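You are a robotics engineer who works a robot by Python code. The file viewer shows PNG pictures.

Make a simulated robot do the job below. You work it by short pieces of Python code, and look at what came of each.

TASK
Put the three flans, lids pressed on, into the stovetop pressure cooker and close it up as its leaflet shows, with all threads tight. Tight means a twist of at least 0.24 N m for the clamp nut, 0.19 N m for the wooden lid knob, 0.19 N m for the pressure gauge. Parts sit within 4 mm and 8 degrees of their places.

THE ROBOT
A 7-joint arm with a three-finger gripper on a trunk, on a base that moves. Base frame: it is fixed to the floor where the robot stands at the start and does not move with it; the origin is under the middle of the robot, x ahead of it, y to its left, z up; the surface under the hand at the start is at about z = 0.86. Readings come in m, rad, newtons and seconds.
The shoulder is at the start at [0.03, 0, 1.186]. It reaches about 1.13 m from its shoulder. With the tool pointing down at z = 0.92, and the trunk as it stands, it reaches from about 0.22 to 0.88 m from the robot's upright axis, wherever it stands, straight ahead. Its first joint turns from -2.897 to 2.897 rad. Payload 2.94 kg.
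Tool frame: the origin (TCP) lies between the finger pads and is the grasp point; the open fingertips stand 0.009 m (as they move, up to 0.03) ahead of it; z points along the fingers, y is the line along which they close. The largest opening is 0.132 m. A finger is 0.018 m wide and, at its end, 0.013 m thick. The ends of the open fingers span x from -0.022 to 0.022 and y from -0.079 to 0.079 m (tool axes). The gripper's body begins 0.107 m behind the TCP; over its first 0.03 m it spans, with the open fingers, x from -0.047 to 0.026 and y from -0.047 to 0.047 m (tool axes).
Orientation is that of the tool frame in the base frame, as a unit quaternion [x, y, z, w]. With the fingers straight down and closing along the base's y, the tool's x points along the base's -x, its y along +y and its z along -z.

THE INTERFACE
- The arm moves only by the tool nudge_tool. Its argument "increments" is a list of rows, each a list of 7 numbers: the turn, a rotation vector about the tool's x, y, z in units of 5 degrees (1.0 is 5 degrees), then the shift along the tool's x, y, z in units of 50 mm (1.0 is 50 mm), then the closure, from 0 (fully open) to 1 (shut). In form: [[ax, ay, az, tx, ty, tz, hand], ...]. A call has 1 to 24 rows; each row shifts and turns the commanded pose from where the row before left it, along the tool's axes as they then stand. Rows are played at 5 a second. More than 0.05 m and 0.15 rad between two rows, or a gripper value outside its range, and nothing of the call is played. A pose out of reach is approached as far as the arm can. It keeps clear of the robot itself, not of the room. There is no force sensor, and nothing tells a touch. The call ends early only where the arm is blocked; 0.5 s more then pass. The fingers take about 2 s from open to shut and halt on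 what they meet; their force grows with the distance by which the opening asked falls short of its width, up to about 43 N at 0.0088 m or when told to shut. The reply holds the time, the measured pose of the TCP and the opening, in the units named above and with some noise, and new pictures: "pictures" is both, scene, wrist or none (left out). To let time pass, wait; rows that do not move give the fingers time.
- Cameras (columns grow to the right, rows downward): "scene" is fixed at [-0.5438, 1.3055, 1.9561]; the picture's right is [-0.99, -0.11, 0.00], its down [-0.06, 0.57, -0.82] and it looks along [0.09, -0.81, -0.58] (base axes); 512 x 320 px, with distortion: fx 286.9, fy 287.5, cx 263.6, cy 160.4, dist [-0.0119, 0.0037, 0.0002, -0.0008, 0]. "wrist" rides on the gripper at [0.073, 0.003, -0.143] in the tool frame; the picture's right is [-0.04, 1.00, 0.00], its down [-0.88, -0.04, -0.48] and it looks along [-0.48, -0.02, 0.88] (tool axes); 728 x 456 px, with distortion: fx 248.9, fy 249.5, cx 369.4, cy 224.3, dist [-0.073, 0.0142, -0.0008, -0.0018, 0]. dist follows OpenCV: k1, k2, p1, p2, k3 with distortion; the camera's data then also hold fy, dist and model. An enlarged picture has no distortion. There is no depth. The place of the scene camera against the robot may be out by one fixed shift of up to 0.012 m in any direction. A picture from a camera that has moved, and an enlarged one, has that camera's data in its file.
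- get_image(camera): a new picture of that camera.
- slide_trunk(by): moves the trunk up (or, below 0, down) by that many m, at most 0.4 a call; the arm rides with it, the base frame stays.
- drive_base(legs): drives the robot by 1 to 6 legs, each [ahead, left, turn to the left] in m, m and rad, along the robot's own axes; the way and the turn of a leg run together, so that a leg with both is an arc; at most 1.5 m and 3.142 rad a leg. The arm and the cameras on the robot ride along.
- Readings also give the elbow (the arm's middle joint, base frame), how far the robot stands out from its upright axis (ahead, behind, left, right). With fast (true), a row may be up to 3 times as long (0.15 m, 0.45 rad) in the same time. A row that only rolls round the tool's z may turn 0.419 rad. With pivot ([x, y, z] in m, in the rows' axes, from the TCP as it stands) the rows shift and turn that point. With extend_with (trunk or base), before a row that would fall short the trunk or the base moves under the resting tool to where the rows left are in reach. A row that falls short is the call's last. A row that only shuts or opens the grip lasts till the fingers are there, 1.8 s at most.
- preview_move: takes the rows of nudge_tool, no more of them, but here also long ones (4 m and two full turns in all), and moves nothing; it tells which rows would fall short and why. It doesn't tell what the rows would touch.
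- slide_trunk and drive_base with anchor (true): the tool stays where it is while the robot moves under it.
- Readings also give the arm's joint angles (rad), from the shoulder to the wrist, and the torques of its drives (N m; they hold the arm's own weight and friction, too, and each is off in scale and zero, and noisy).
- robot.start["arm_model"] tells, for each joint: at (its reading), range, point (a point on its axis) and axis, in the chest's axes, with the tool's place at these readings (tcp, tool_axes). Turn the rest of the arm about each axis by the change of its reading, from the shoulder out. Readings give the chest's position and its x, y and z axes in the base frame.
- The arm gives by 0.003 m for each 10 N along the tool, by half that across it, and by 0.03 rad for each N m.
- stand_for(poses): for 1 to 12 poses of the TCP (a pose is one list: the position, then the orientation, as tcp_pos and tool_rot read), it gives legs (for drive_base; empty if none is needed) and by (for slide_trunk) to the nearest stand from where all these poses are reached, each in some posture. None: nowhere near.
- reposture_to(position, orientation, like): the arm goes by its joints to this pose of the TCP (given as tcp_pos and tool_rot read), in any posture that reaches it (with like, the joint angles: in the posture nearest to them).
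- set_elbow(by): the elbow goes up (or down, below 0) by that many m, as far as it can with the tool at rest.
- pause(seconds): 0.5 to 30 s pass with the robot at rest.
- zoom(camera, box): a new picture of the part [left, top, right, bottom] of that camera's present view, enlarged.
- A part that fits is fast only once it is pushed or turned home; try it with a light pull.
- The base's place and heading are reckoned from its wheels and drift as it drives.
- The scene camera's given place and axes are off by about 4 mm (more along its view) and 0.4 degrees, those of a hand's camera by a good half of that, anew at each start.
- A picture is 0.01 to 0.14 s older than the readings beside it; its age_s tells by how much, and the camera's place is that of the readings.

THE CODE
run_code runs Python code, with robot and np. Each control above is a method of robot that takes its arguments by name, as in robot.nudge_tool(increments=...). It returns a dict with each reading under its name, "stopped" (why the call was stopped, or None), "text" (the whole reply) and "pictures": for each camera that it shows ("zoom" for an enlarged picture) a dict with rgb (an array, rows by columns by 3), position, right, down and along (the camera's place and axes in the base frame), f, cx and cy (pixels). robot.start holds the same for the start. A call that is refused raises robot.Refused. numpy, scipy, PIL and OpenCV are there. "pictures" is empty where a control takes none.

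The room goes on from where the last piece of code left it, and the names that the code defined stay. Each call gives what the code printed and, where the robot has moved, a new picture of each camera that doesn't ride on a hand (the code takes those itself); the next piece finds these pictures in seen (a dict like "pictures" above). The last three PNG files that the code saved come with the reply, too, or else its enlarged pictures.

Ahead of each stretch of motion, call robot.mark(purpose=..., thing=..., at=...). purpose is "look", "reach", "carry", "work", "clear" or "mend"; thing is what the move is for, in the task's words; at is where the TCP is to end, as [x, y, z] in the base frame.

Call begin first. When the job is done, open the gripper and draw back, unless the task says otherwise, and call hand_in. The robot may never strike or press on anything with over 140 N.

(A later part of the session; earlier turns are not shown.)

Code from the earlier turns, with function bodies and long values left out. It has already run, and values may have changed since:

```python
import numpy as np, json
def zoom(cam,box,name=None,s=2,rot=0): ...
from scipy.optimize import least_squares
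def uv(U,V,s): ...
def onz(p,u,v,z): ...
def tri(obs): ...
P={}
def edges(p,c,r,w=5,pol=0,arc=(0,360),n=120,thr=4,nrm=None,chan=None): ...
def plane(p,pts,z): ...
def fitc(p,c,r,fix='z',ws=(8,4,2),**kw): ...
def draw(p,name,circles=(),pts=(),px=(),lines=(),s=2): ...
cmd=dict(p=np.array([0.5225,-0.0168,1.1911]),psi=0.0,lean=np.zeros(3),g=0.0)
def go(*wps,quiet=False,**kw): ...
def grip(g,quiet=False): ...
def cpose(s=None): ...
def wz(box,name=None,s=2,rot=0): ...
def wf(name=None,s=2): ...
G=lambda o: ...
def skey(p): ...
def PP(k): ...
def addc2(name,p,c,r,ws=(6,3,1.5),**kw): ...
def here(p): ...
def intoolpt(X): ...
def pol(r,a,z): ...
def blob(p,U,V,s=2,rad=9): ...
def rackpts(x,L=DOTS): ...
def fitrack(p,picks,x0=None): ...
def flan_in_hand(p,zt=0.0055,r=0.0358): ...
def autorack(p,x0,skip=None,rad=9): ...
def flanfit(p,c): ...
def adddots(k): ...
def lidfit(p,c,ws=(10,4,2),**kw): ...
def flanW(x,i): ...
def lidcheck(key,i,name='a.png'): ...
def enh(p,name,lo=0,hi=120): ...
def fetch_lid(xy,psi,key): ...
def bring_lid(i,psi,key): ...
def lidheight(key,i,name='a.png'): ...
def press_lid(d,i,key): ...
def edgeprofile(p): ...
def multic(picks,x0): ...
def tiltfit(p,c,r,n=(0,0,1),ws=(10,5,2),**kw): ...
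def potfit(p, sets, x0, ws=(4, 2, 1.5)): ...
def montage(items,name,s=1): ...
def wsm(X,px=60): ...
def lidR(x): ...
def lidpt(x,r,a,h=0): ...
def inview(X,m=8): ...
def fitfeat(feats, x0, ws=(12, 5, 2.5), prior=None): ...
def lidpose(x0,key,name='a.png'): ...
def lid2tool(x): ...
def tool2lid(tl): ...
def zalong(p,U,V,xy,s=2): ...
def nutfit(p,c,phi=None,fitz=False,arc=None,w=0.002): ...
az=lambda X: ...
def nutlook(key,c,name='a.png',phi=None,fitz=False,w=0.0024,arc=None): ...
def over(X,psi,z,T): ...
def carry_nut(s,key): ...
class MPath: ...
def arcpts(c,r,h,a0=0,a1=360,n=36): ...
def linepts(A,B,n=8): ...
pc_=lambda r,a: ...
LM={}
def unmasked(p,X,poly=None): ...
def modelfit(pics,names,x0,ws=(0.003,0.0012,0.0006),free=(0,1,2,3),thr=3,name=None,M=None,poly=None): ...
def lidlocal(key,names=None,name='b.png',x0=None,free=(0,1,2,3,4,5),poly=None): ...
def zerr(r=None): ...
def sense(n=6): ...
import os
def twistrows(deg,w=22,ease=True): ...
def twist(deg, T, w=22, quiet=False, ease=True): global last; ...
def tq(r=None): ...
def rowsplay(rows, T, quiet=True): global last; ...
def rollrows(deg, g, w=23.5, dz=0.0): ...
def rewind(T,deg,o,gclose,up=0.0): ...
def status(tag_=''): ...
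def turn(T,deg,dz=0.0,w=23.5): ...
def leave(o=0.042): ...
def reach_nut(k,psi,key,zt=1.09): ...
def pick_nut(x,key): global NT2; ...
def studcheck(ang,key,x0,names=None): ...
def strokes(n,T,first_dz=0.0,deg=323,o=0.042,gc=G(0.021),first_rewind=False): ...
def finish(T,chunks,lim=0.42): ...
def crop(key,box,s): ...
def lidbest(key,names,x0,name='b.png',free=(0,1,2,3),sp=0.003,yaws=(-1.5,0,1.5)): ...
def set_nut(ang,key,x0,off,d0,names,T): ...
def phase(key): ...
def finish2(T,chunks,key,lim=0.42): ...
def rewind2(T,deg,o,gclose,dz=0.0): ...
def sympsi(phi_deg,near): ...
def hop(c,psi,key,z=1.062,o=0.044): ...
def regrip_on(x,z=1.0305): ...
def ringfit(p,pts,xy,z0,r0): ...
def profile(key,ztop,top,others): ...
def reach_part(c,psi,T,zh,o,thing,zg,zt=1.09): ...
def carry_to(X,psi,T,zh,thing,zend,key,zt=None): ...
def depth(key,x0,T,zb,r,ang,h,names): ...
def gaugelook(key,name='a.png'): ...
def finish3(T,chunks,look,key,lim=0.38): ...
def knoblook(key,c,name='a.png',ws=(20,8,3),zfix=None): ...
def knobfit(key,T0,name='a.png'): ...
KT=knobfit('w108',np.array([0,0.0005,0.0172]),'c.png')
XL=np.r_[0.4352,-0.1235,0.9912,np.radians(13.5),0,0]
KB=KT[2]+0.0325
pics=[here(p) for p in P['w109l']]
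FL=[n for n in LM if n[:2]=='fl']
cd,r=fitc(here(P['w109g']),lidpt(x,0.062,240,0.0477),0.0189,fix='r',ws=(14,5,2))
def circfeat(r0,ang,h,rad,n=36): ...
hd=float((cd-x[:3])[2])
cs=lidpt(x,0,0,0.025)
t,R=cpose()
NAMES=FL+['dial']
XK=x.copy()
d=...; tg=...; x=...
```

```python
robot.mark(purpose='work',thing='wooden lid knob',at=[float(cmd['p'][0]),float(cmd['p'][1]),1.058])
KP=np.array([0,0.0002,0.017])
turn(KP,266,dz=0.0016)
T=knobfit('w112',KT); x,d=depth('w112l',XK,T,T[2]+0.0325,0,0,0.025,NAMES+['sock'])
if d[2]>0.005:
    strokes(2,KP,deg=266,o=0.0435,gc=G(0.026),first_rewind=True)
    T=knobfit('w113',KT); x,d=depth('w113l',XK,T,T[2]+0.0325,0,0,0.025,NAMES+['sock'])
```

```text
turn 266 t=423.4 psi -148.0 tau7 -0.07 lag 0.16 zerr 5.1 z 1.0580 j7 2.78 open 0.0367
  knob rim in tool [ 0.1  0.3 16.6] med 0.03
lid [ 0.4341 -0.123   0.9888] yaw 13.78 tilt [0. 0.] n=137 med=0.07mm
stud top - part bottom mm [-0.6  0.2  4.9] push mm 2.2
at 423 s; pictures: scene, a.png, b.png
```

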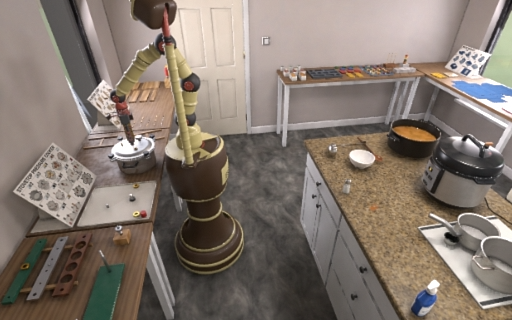

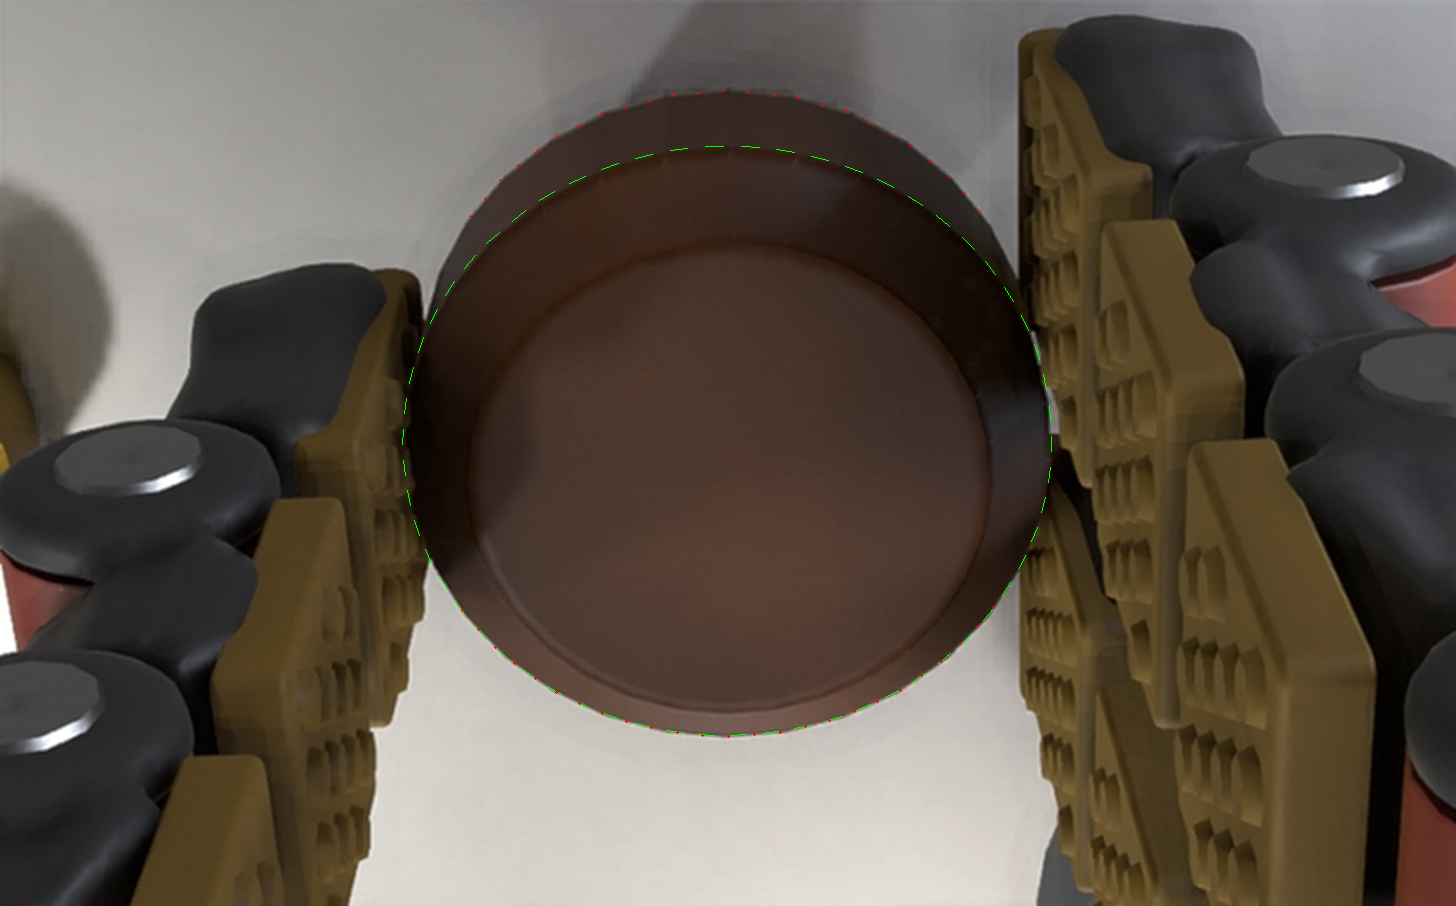

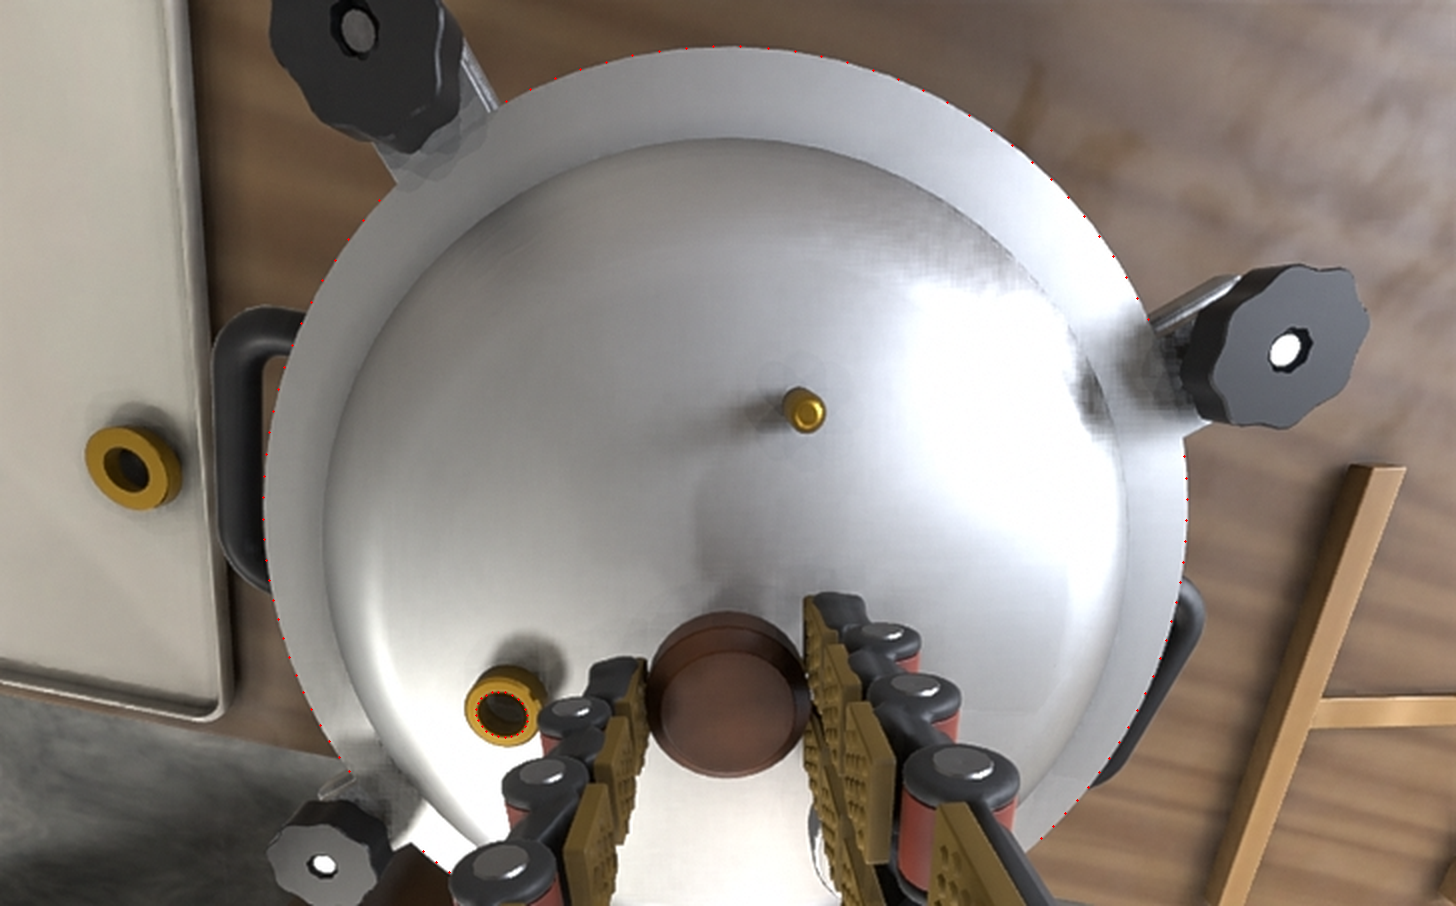

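```python
strokes(2,KP,deg=266,o=0.0435,gc=G(0.026),first_rewind=True)
T=knobfit('w113',KT); x,d=depth('w113l',XK,T,T[2]+0.0325,0,0,0.025,NAMES+['sock']); os.remove('b.png')
```

```text
turn 266 t=431.5 psi -148.0 tau7 -0.08 lag 0.27 zerr 1.2 z 1.0580 j7 2.77 open 0.0366
turn 266 t=439.5 psi -148.0 tau7 0.00 lag -0.06 zerr 2.4 z 1.0580 j7 2.77 open 0.0369
  knob rim in tool [-0.6  0.3 16.8] med 0.03
lid [ 0.4334 -0.1237  0.9905] yaw 13.81 tilt [0. 0.] n=137 med=0.06mm
stud top - part bottom mm [-0.7 -0.2  6.8] push mm 0.6
at 440 s; pictures: scene, a.png
```

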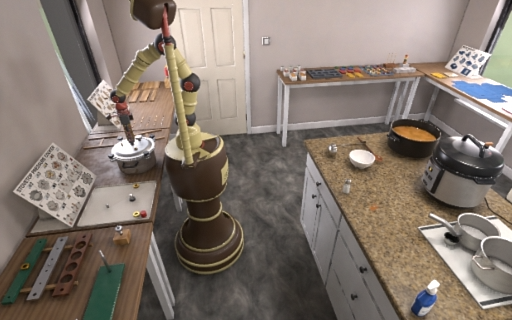

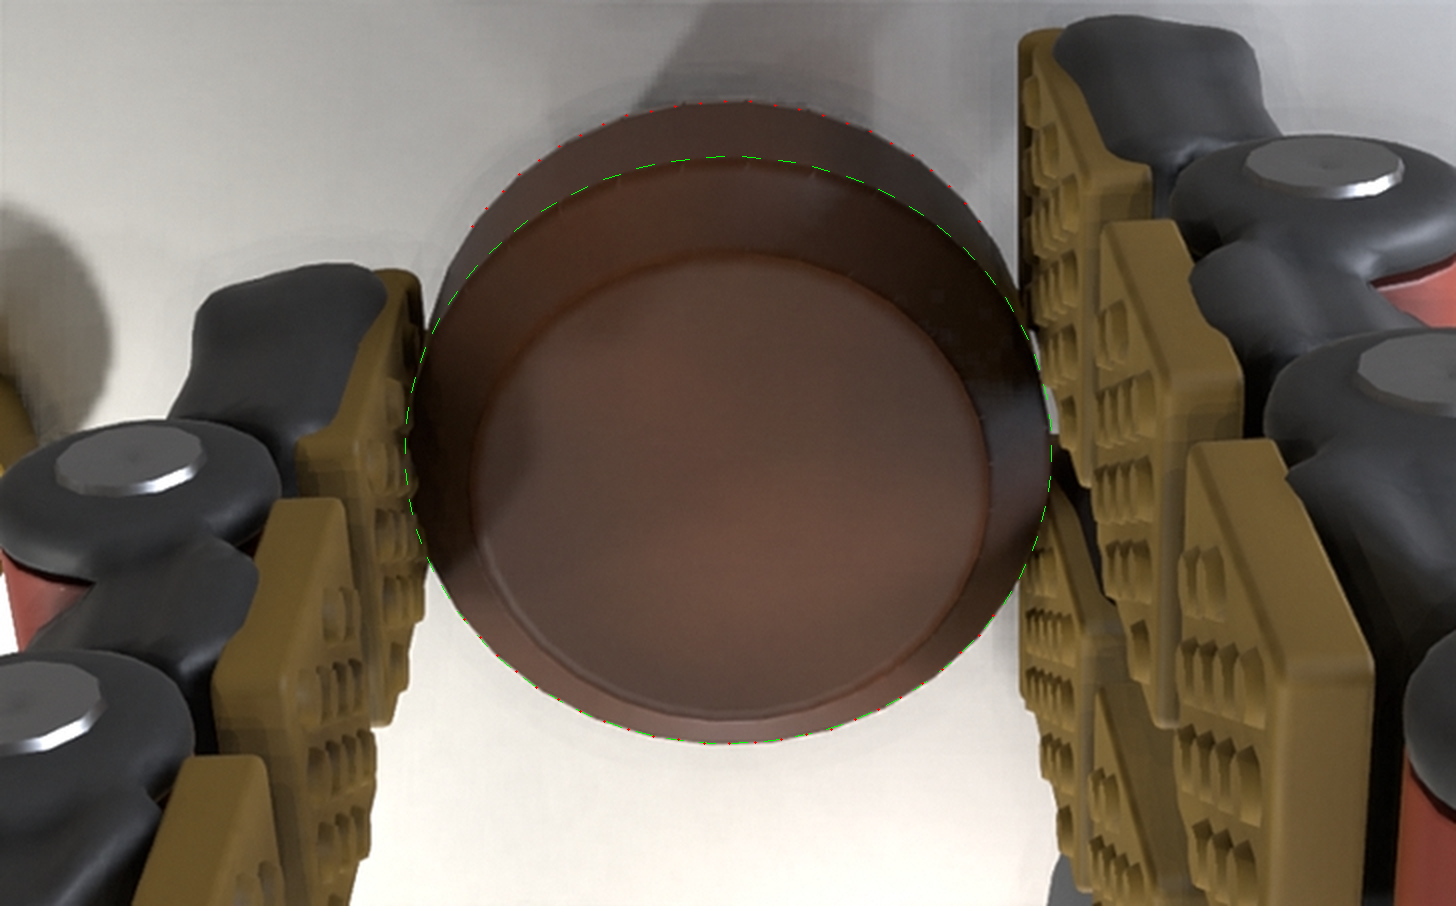

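```python
GK=G(0.0312); done=False
for k,ch in enumerate(((133,133),(90,88,88),(70,66,65,65),(70,66,65,65))):
    rewind(KP,118-cmd['psi'],0.0435,GK)
    done=finish3(KP,ch,None,'w114',lim=0.27)
    if done: break
print(done)
T=knobfit('w115',KT); x,d=depth('w115l',XK,T,T[2]+0.0325,0,0,0.025,NAMES+['sock'])
```

```text
turn 133 t=446.3 psi -15.0 tau7 -0.06 lag 0.05 zerr 2.4 z 1.0580 j7 0.45 open 0.0374
   est -0.03 Nm
turn 133 t=448.1 psi -148.0 tau7 -0.09 lag 0.16 zerr 2.1 z 1.0580 j7 2.77 open 0.0374
   est -0.01 Nm
turn 90 t=453.8 psi 28.0 tau7 0.03 lag 0.24 zerr 2.8 z 1.0580 j7 -0.31 open 0.0374
   est 0.07 Nm
turn 88 t=455.3 psi -60.0 tau7 0.02 lag -0.00 zerr 3.4 z 1.0580 j7 1.23 open 0.0374
   est -0.00 Nm
turn 88 t=456.6 psi -148.0 tau7 -0.05 lag 0.41 zerr 3.1 z 1.0580 j7 2.76 open 0.0374
   est 0.08 Nm
turn 70 t=462.5 psi 48.0 tau7 -0.11 lag 0.05 zerr 2.9 z 1.0580 j7 -0.66 open 0.0374
   est -0.05 Nm
turn 66 t=463.7 psi -18.0 tau7 0.21 lag 0.62 zerr 4.2 z 1.0580 j7 0.50 open 0.0374
   est 0.27 Nm
True
  knob rim in tool [-0.3  0.3 19.1] med 0.05
lid [ 0.4353 -0.1233  0.9903] yaw 13.30 tilt [0. 0.] n=173 med=0.07mm
stud top - part bottom mm [ 0.5 -0.2  8.9] push mm 0.7
at 464 s; pictures: scene, a.png, b.png
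```

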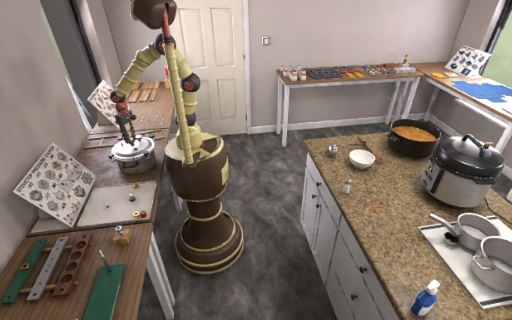

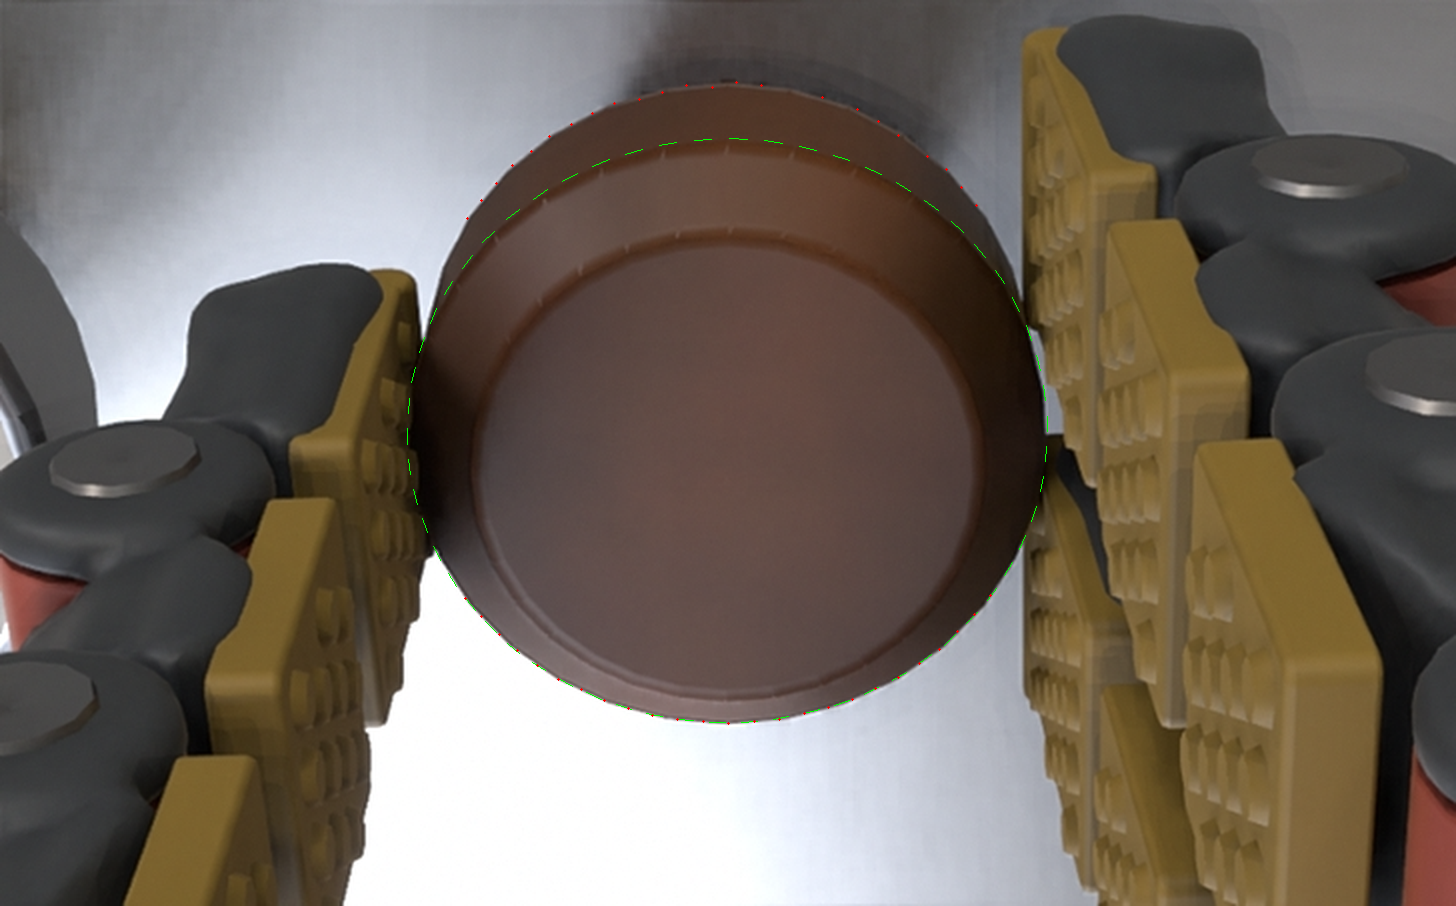

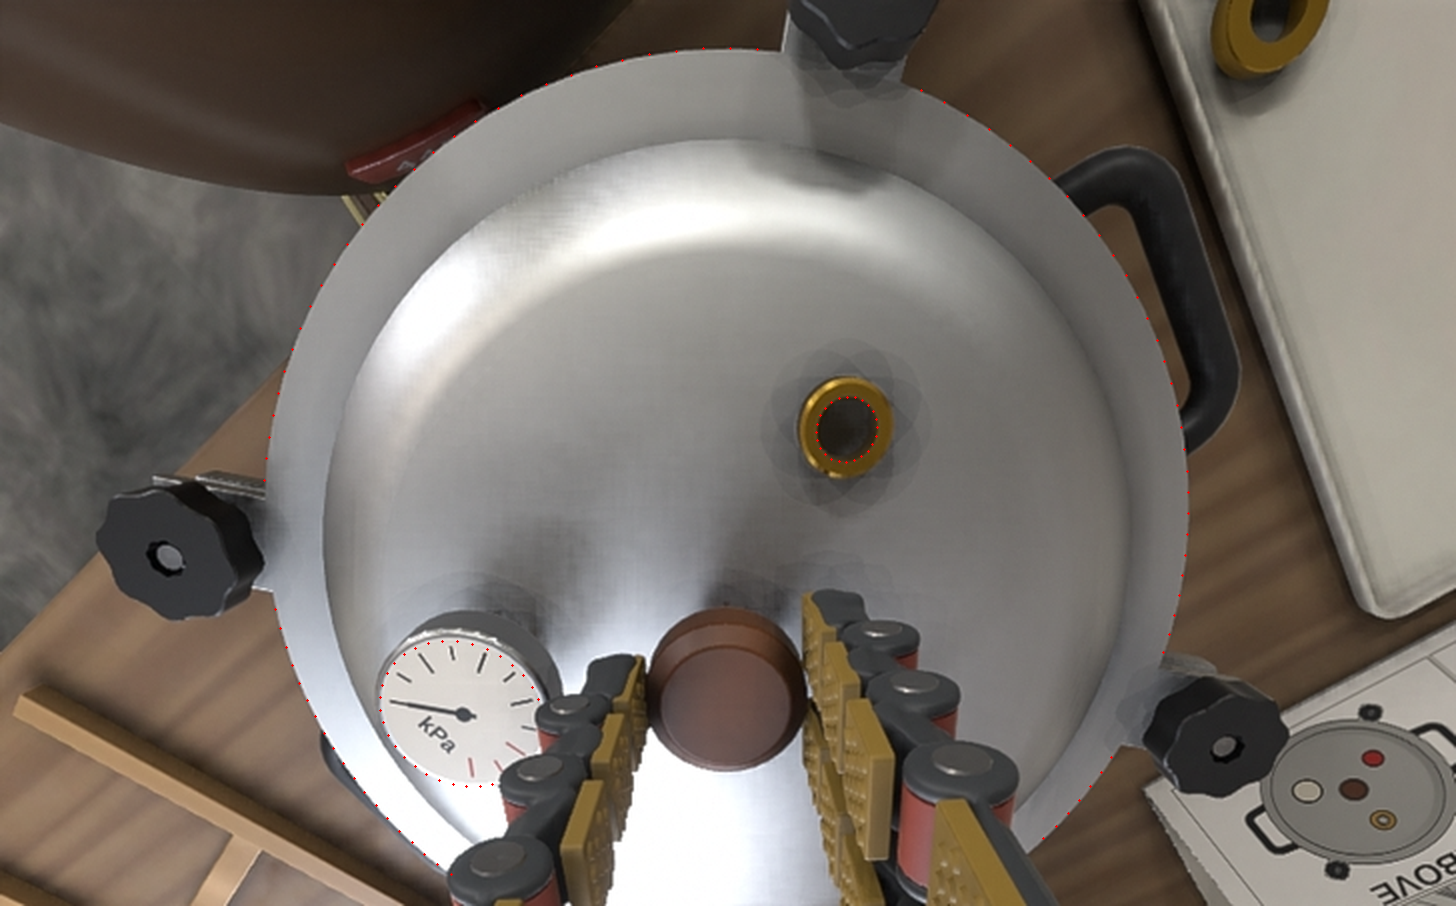

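```python
cmd['g']=G(0.028)
print(finish3(KP,(12,12,16,20),None,'w116',lim=0.40))
T=knobfit('w117',KT); x,d=depth('w117l',XK,T,T[2]+0.0325,0,0,0.025,NAMES+['sock']); os.remove('a.png')
```

```text
turn 12 t=464.5 psi -30.0 tau7 0.46 lag 1.04 zerr 2.3 z 1.0580 j7 0.70 open 0.0374
   est 0.52 Nm
True
  knob rim in tool [ 0.4  0.5 19.1] med 0.03
lid [ 0.4349 -0.1227  0.9904] yaw 12.92 tilt [0. 0.] n=160 med=0.07mm
stud top - part bottom mm [0.6 0.  9. ] push mm 0.6
at 464 s; pictures: scene, b.png
```

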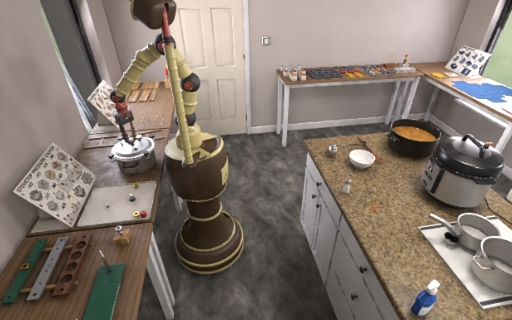

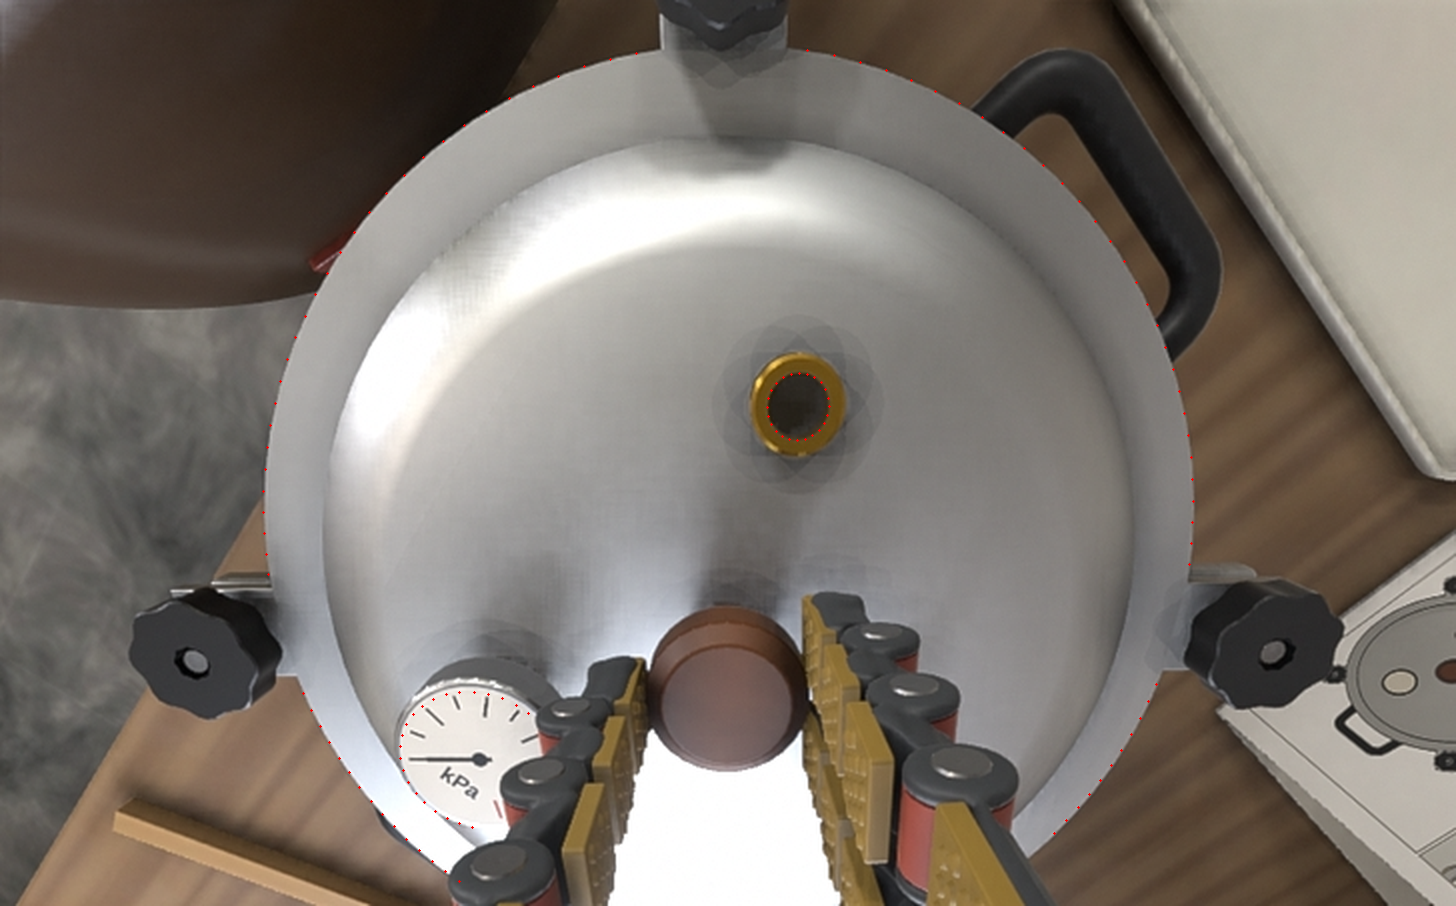

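```python
P['w118s']=wsm(lidpt(x,0.062,120,0.0236),30)
montage([(P['w74_pin'],[]),(P['w82_pin'],[]),(P['w93_pin'],[]),(P['w118s'],[])],'a.png')
draw(P['w1_leaf'],'b.png')
import glob; print(len(glob.glob('*.png')), [f for f in glob.glob('*.png') if 'zoom' not in f and 'scene' not in f and 'wrist' not in f][:80])
print(robot.start['pictures'].keys())
s=zoom('scene',[14,140,100,230],'c.png')
```

```text
5 ['a.png', 'c.png', 'z0.png', 'w0.png', 'b.png']
dict_keys(['scene', 'wrist'])
at 464 s; pictures: a.png, b.png, c.png
```

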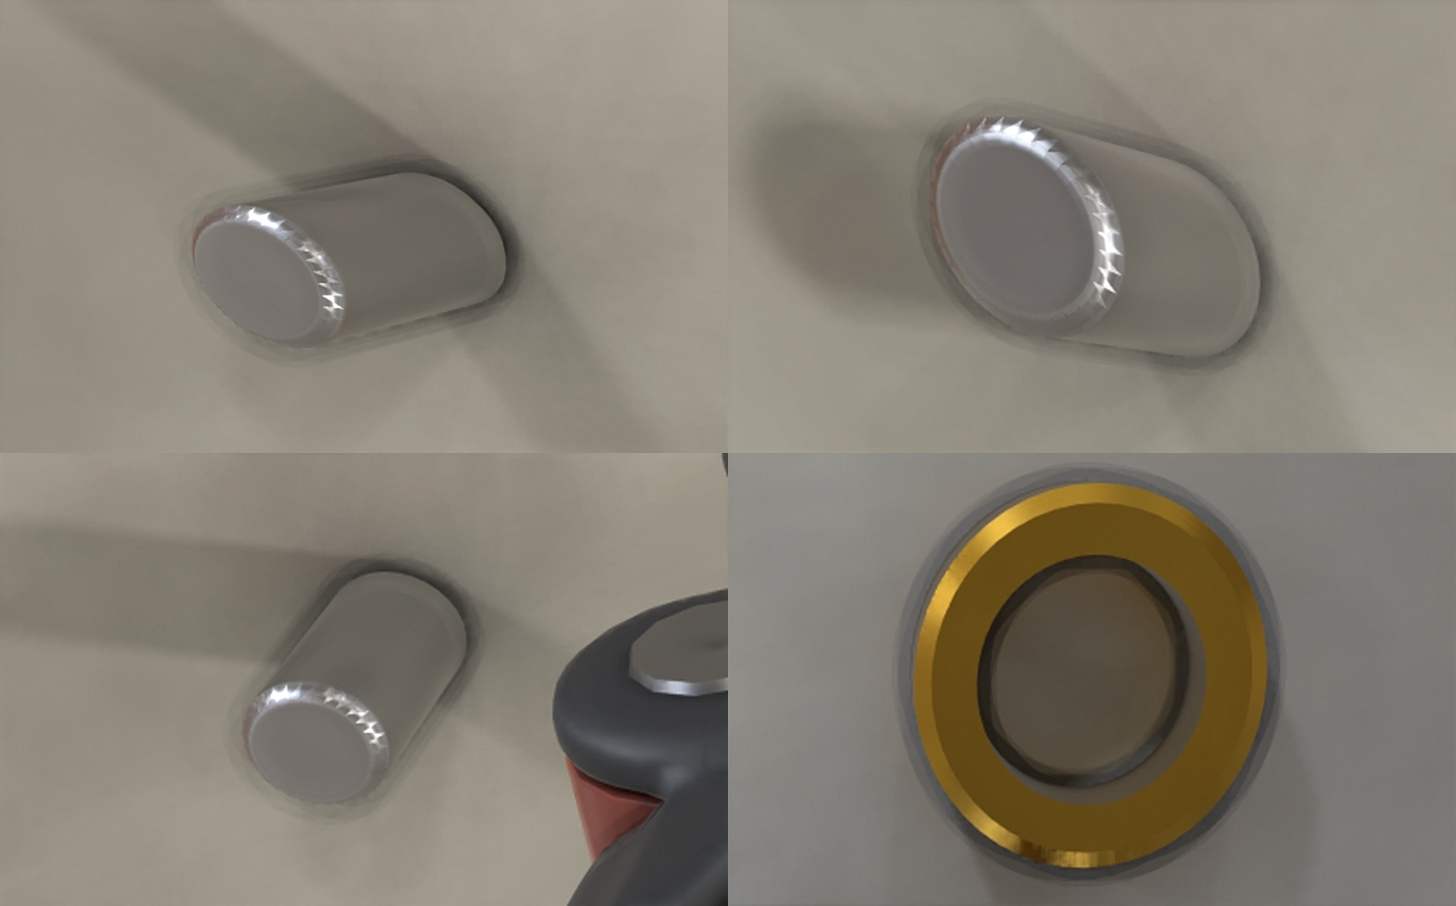

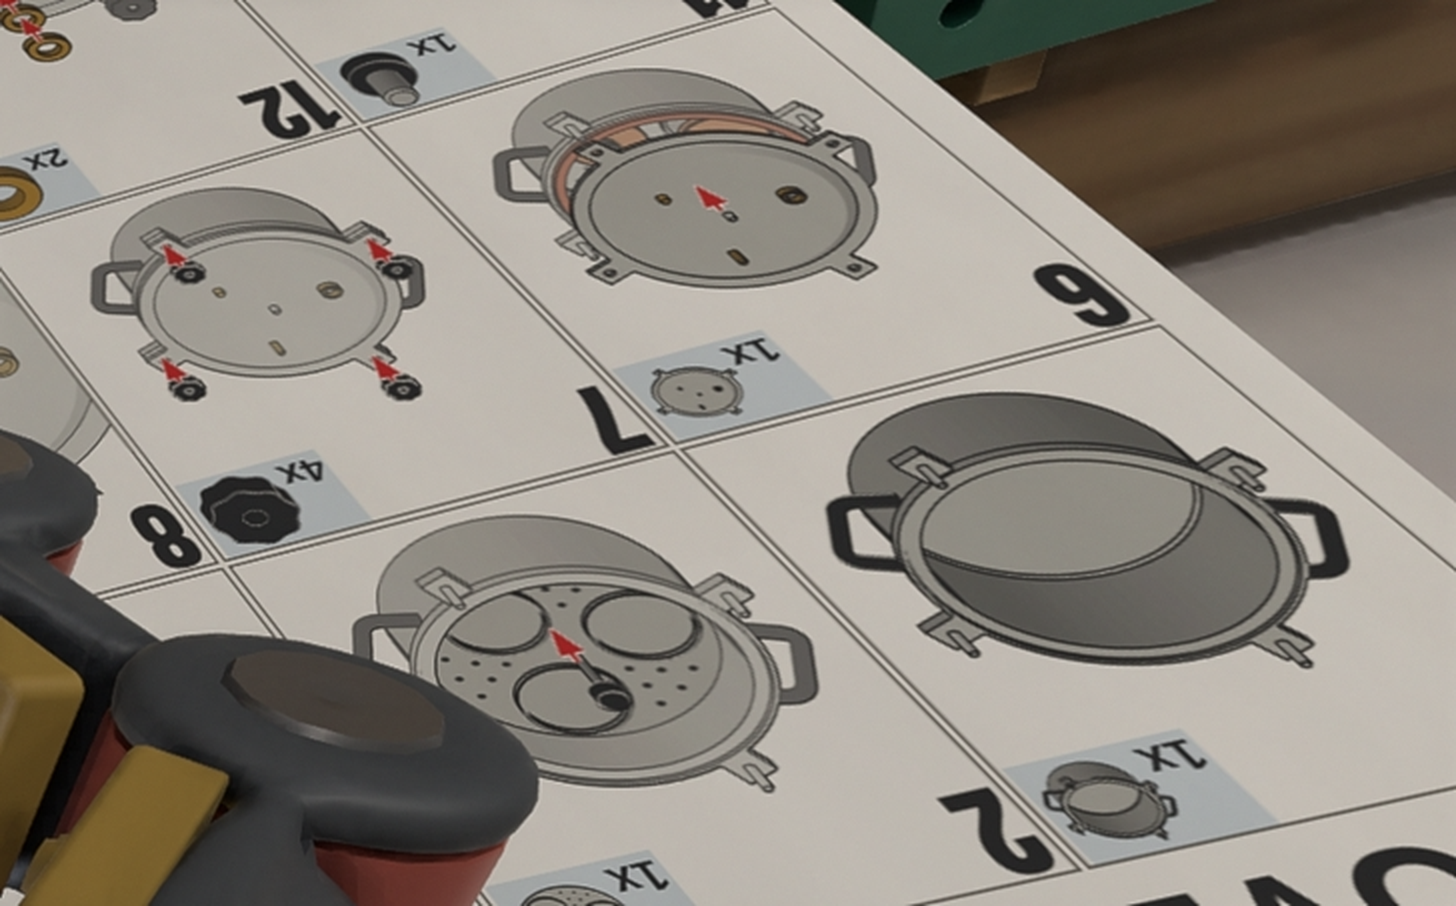

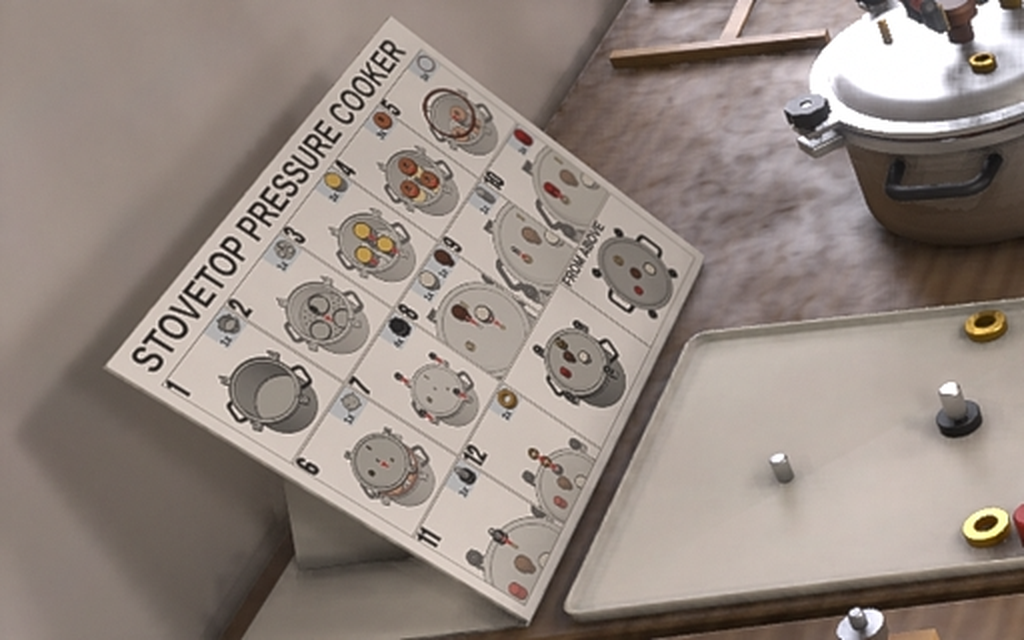

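```python
m=lambda L,ox=0,oy=0:[((u-ox)*2,(v-oy)*2) for u,v in L]
c1=profile('w82_pin',0.8866,m([(937,190),(990,135),(1097,250),(1048,316)],728),[('cyltop',m([(930,190),(1000,118),(1125,255),(1060,338)],728),0.886,0.006),('bot',m([(1180,162),(1258,290),(1200,357),(1235,215)],728),0.8655,0.006)])
c2=profile('w93_pin',0.8866,m([(250,745),(305,700),(372,760),(320,803)],0,453),[('cyltop',m([(243,735),(305,682),(389,755)],0,453),0.886,0.006),('bot',m([(345,590),(390,572),(445,595),(467,645)],0,453),0.8655,0.006)])
print(tri([(here(P['w82_pin']),1017-728,226),(here(P['w93_pin']),311,752-453),(here(P['w74_pin']),257,281)]))
cs_,r=fitc(here(P['w118s']),lidpt(x,0.062,120,0.0236),0.0067,fix='z',ws=(10,4,2)); print('socket',cs_,r)
```

```text
w82_pin top [0.4108 0.2815 0.8866] r 0.0049
   cyltop z 0.8853 (1.3 below top) r 0.0060 err 0.09
   bot z 0.8671 (19.5 below top) r 0.0060 err 0.15
w93_pin top [0.4109 0.281  0.8866] r 0.0049
   cyltop z 0.8854 (1.2 below top) r 0.0059 err 0.06
   bot z 0.8661 (20.5 below top) r 0.0057 err 0.18
(array([0.4113, 0.2815, 0.8857]), [9.863749804793195e-05, 0.00023927396497010257, 0.00017315847785011028])
socket [ 0.3927 -0.0772  1.014 ] 0.006805031665024772
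at 464 s; pictures: none, as the robot has not moved
```

```python
robot.mark(purpose='clear',thing='wooden lid knob',at=[float(cmd['p'][0]),float(cmd['p'][1]),1.105]); grip(G(0.0435),quiet=True)
XL=np.r_[0.4347,-0.1232,0.9908,np.radians(13.8),0,0]
PT=np.array([0.0,0.0010,0.018]); cp=np.array([0.4112,0.2813,0.8857])
tg=over(cp,-35,0.935,PT); robot.mark(purpose='reach',thing='steel pin',at=[tg[0],tg[1],0.9035])
go(dict(z=1.11,b=0.025,v=0.03),dict(p=[tg[0],tg[1]-0.03,1.09],psi=-35,g=G(0.024),b=0.09),dict(p=[tg[0],tg[1],0.97],b=0.02),dict(p=tg))
P['w119']=wsm(cp,30); P['w119f']=wf('w.png'); draw(here(P['w119']),'a.png',circles=[(cp,0.0049),(cp-np.r_[0,0,0.0012],0.006),(cp-np.r_[0,0,0.019],0.006)])
```

```text
t=469.3 tcp [0.4077 0.2813 0.9367] err mm [-3.   0.8  1.7] rot err deg [-0.11  0.03  0.09] psi -35.0 g 0.818 open 0.0239 
   q [-0.974, 0.339, 0.543, 1.58, 0.0, 0.677, 1.583] tau [-0.27, -33.0, -28.37, -11.07, -0.15, -0.1, 0.01]
at 469 s; pictures: scene, w.png, a.png
```

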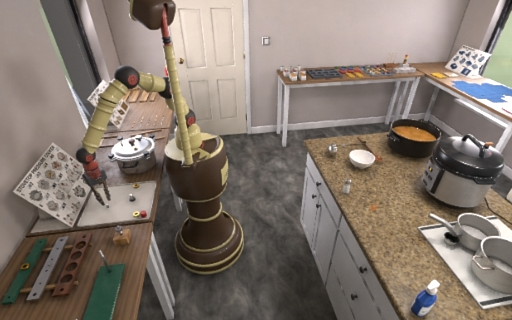

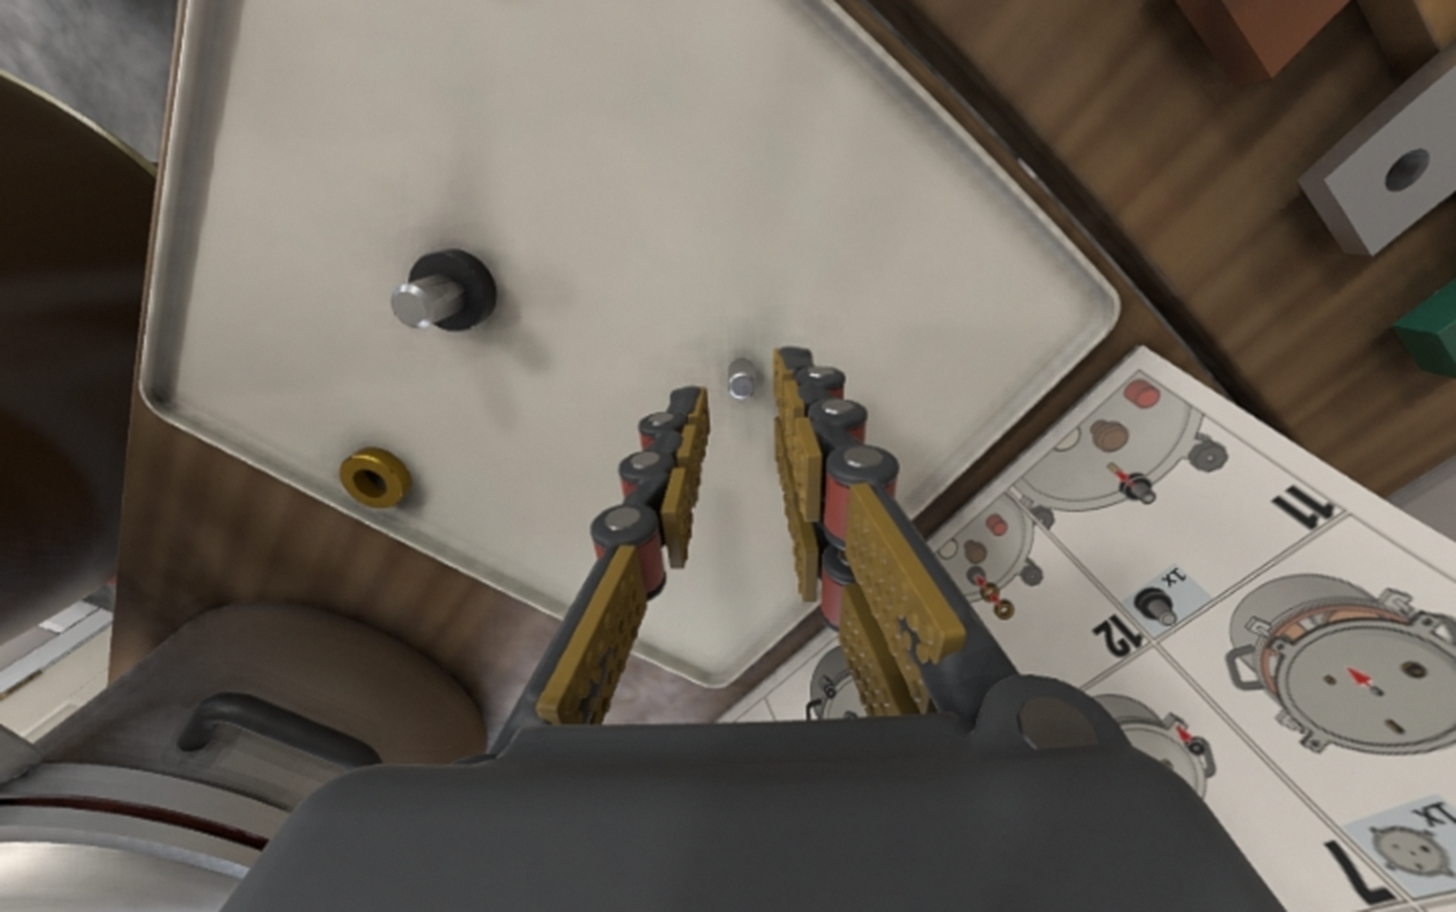

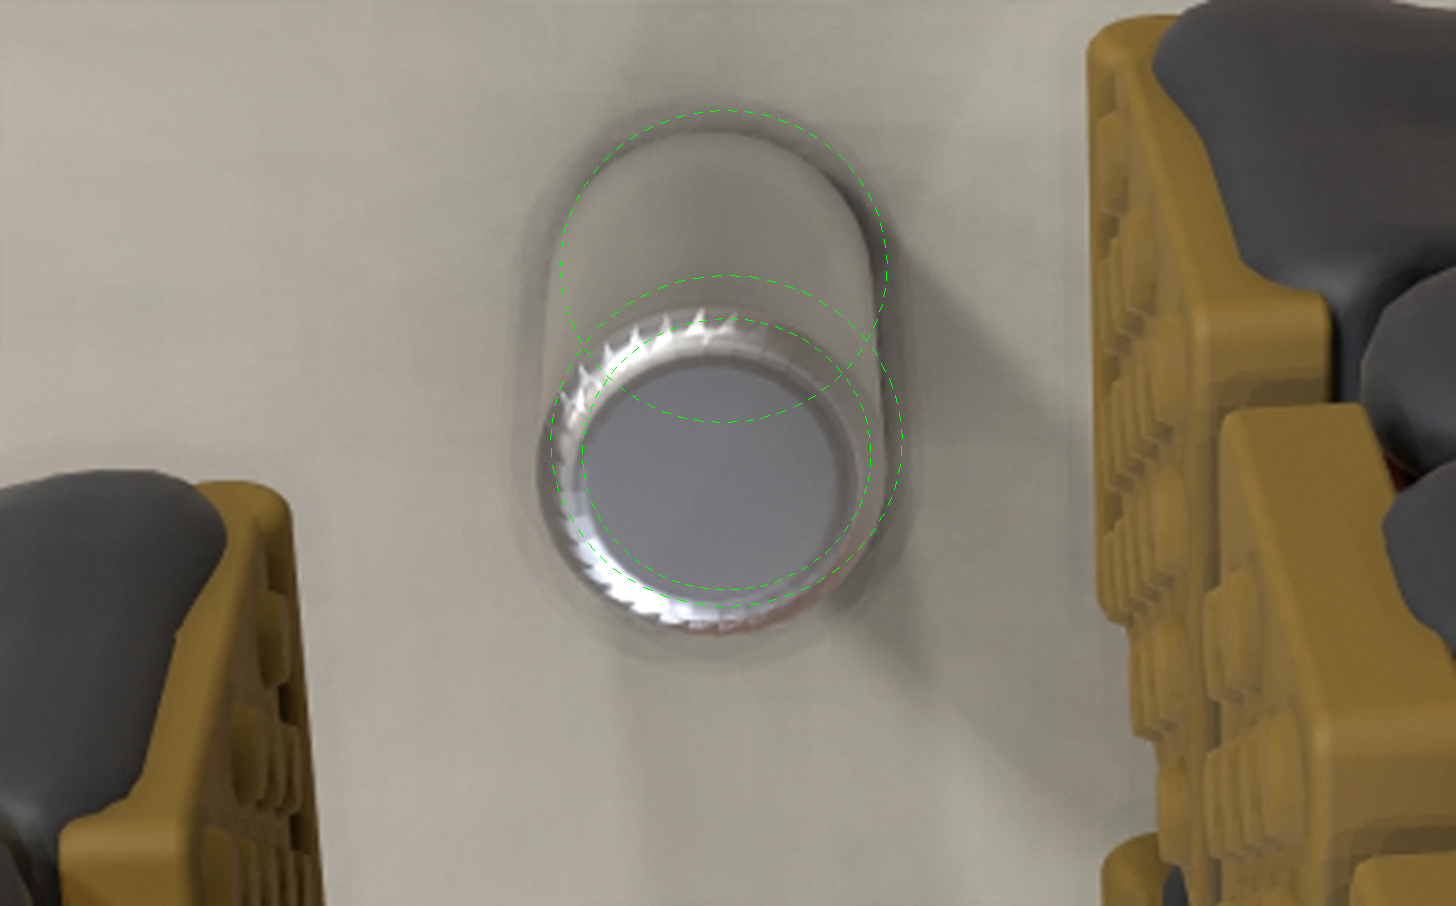

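```python
P['w119_reg']=wz([180,115,265,175]); P['w119_leaf']=wz([460,180,640,330])
c=onz(here(P['w119']),*uv(712,482,2),0.8853); print(c,intoolpt(c))
PT=np.array([0.0001,0.0007,0.018])
tg=np.array(over(c,cmd['psi'],0.9030,PT)); tg[:2]=cmd['p'][:2]+0.7*(tg[:2]-cmd['p'][:2])
go(dict(p=[tg[0],tg[1],0.918],v=0.02,b=0.006),dict(p=tg,v=0.012))
P['w120']=wsm(c,30); t,R=cpose(); cc=t+R@np.r_[PT[:2],0.0177]; draw(here(P['w120']),'a.png',circles=[(cc,0.0049),(cc-np.r_[0,0,0.0012],0.006),(cc-np.r_[0,0,0.019],0.006)]); draw(P['w119_leaf'],'b.png'); os.remove('w.png')
```

```text
[0.4118 0.2802 0.8853] [-0.0011  0.0005  0.0497]
t=471.2 tcp [0.4083 0.2791 0.9058] err mm [-2.9 -0.8  2.8] rot err deg [-0.11  0.03  0.09] psi -35.0 g 0.818 open 0.0239 
   q [-0.972, 0.377, 0.567, 1.571, 0.0, 0.623, 1.581] tau [0.1, -33.81, -28.1, -9.99, -0.12, -0.04, -0.02]
at 471 s; pictures: scene, a.png, b.png
```

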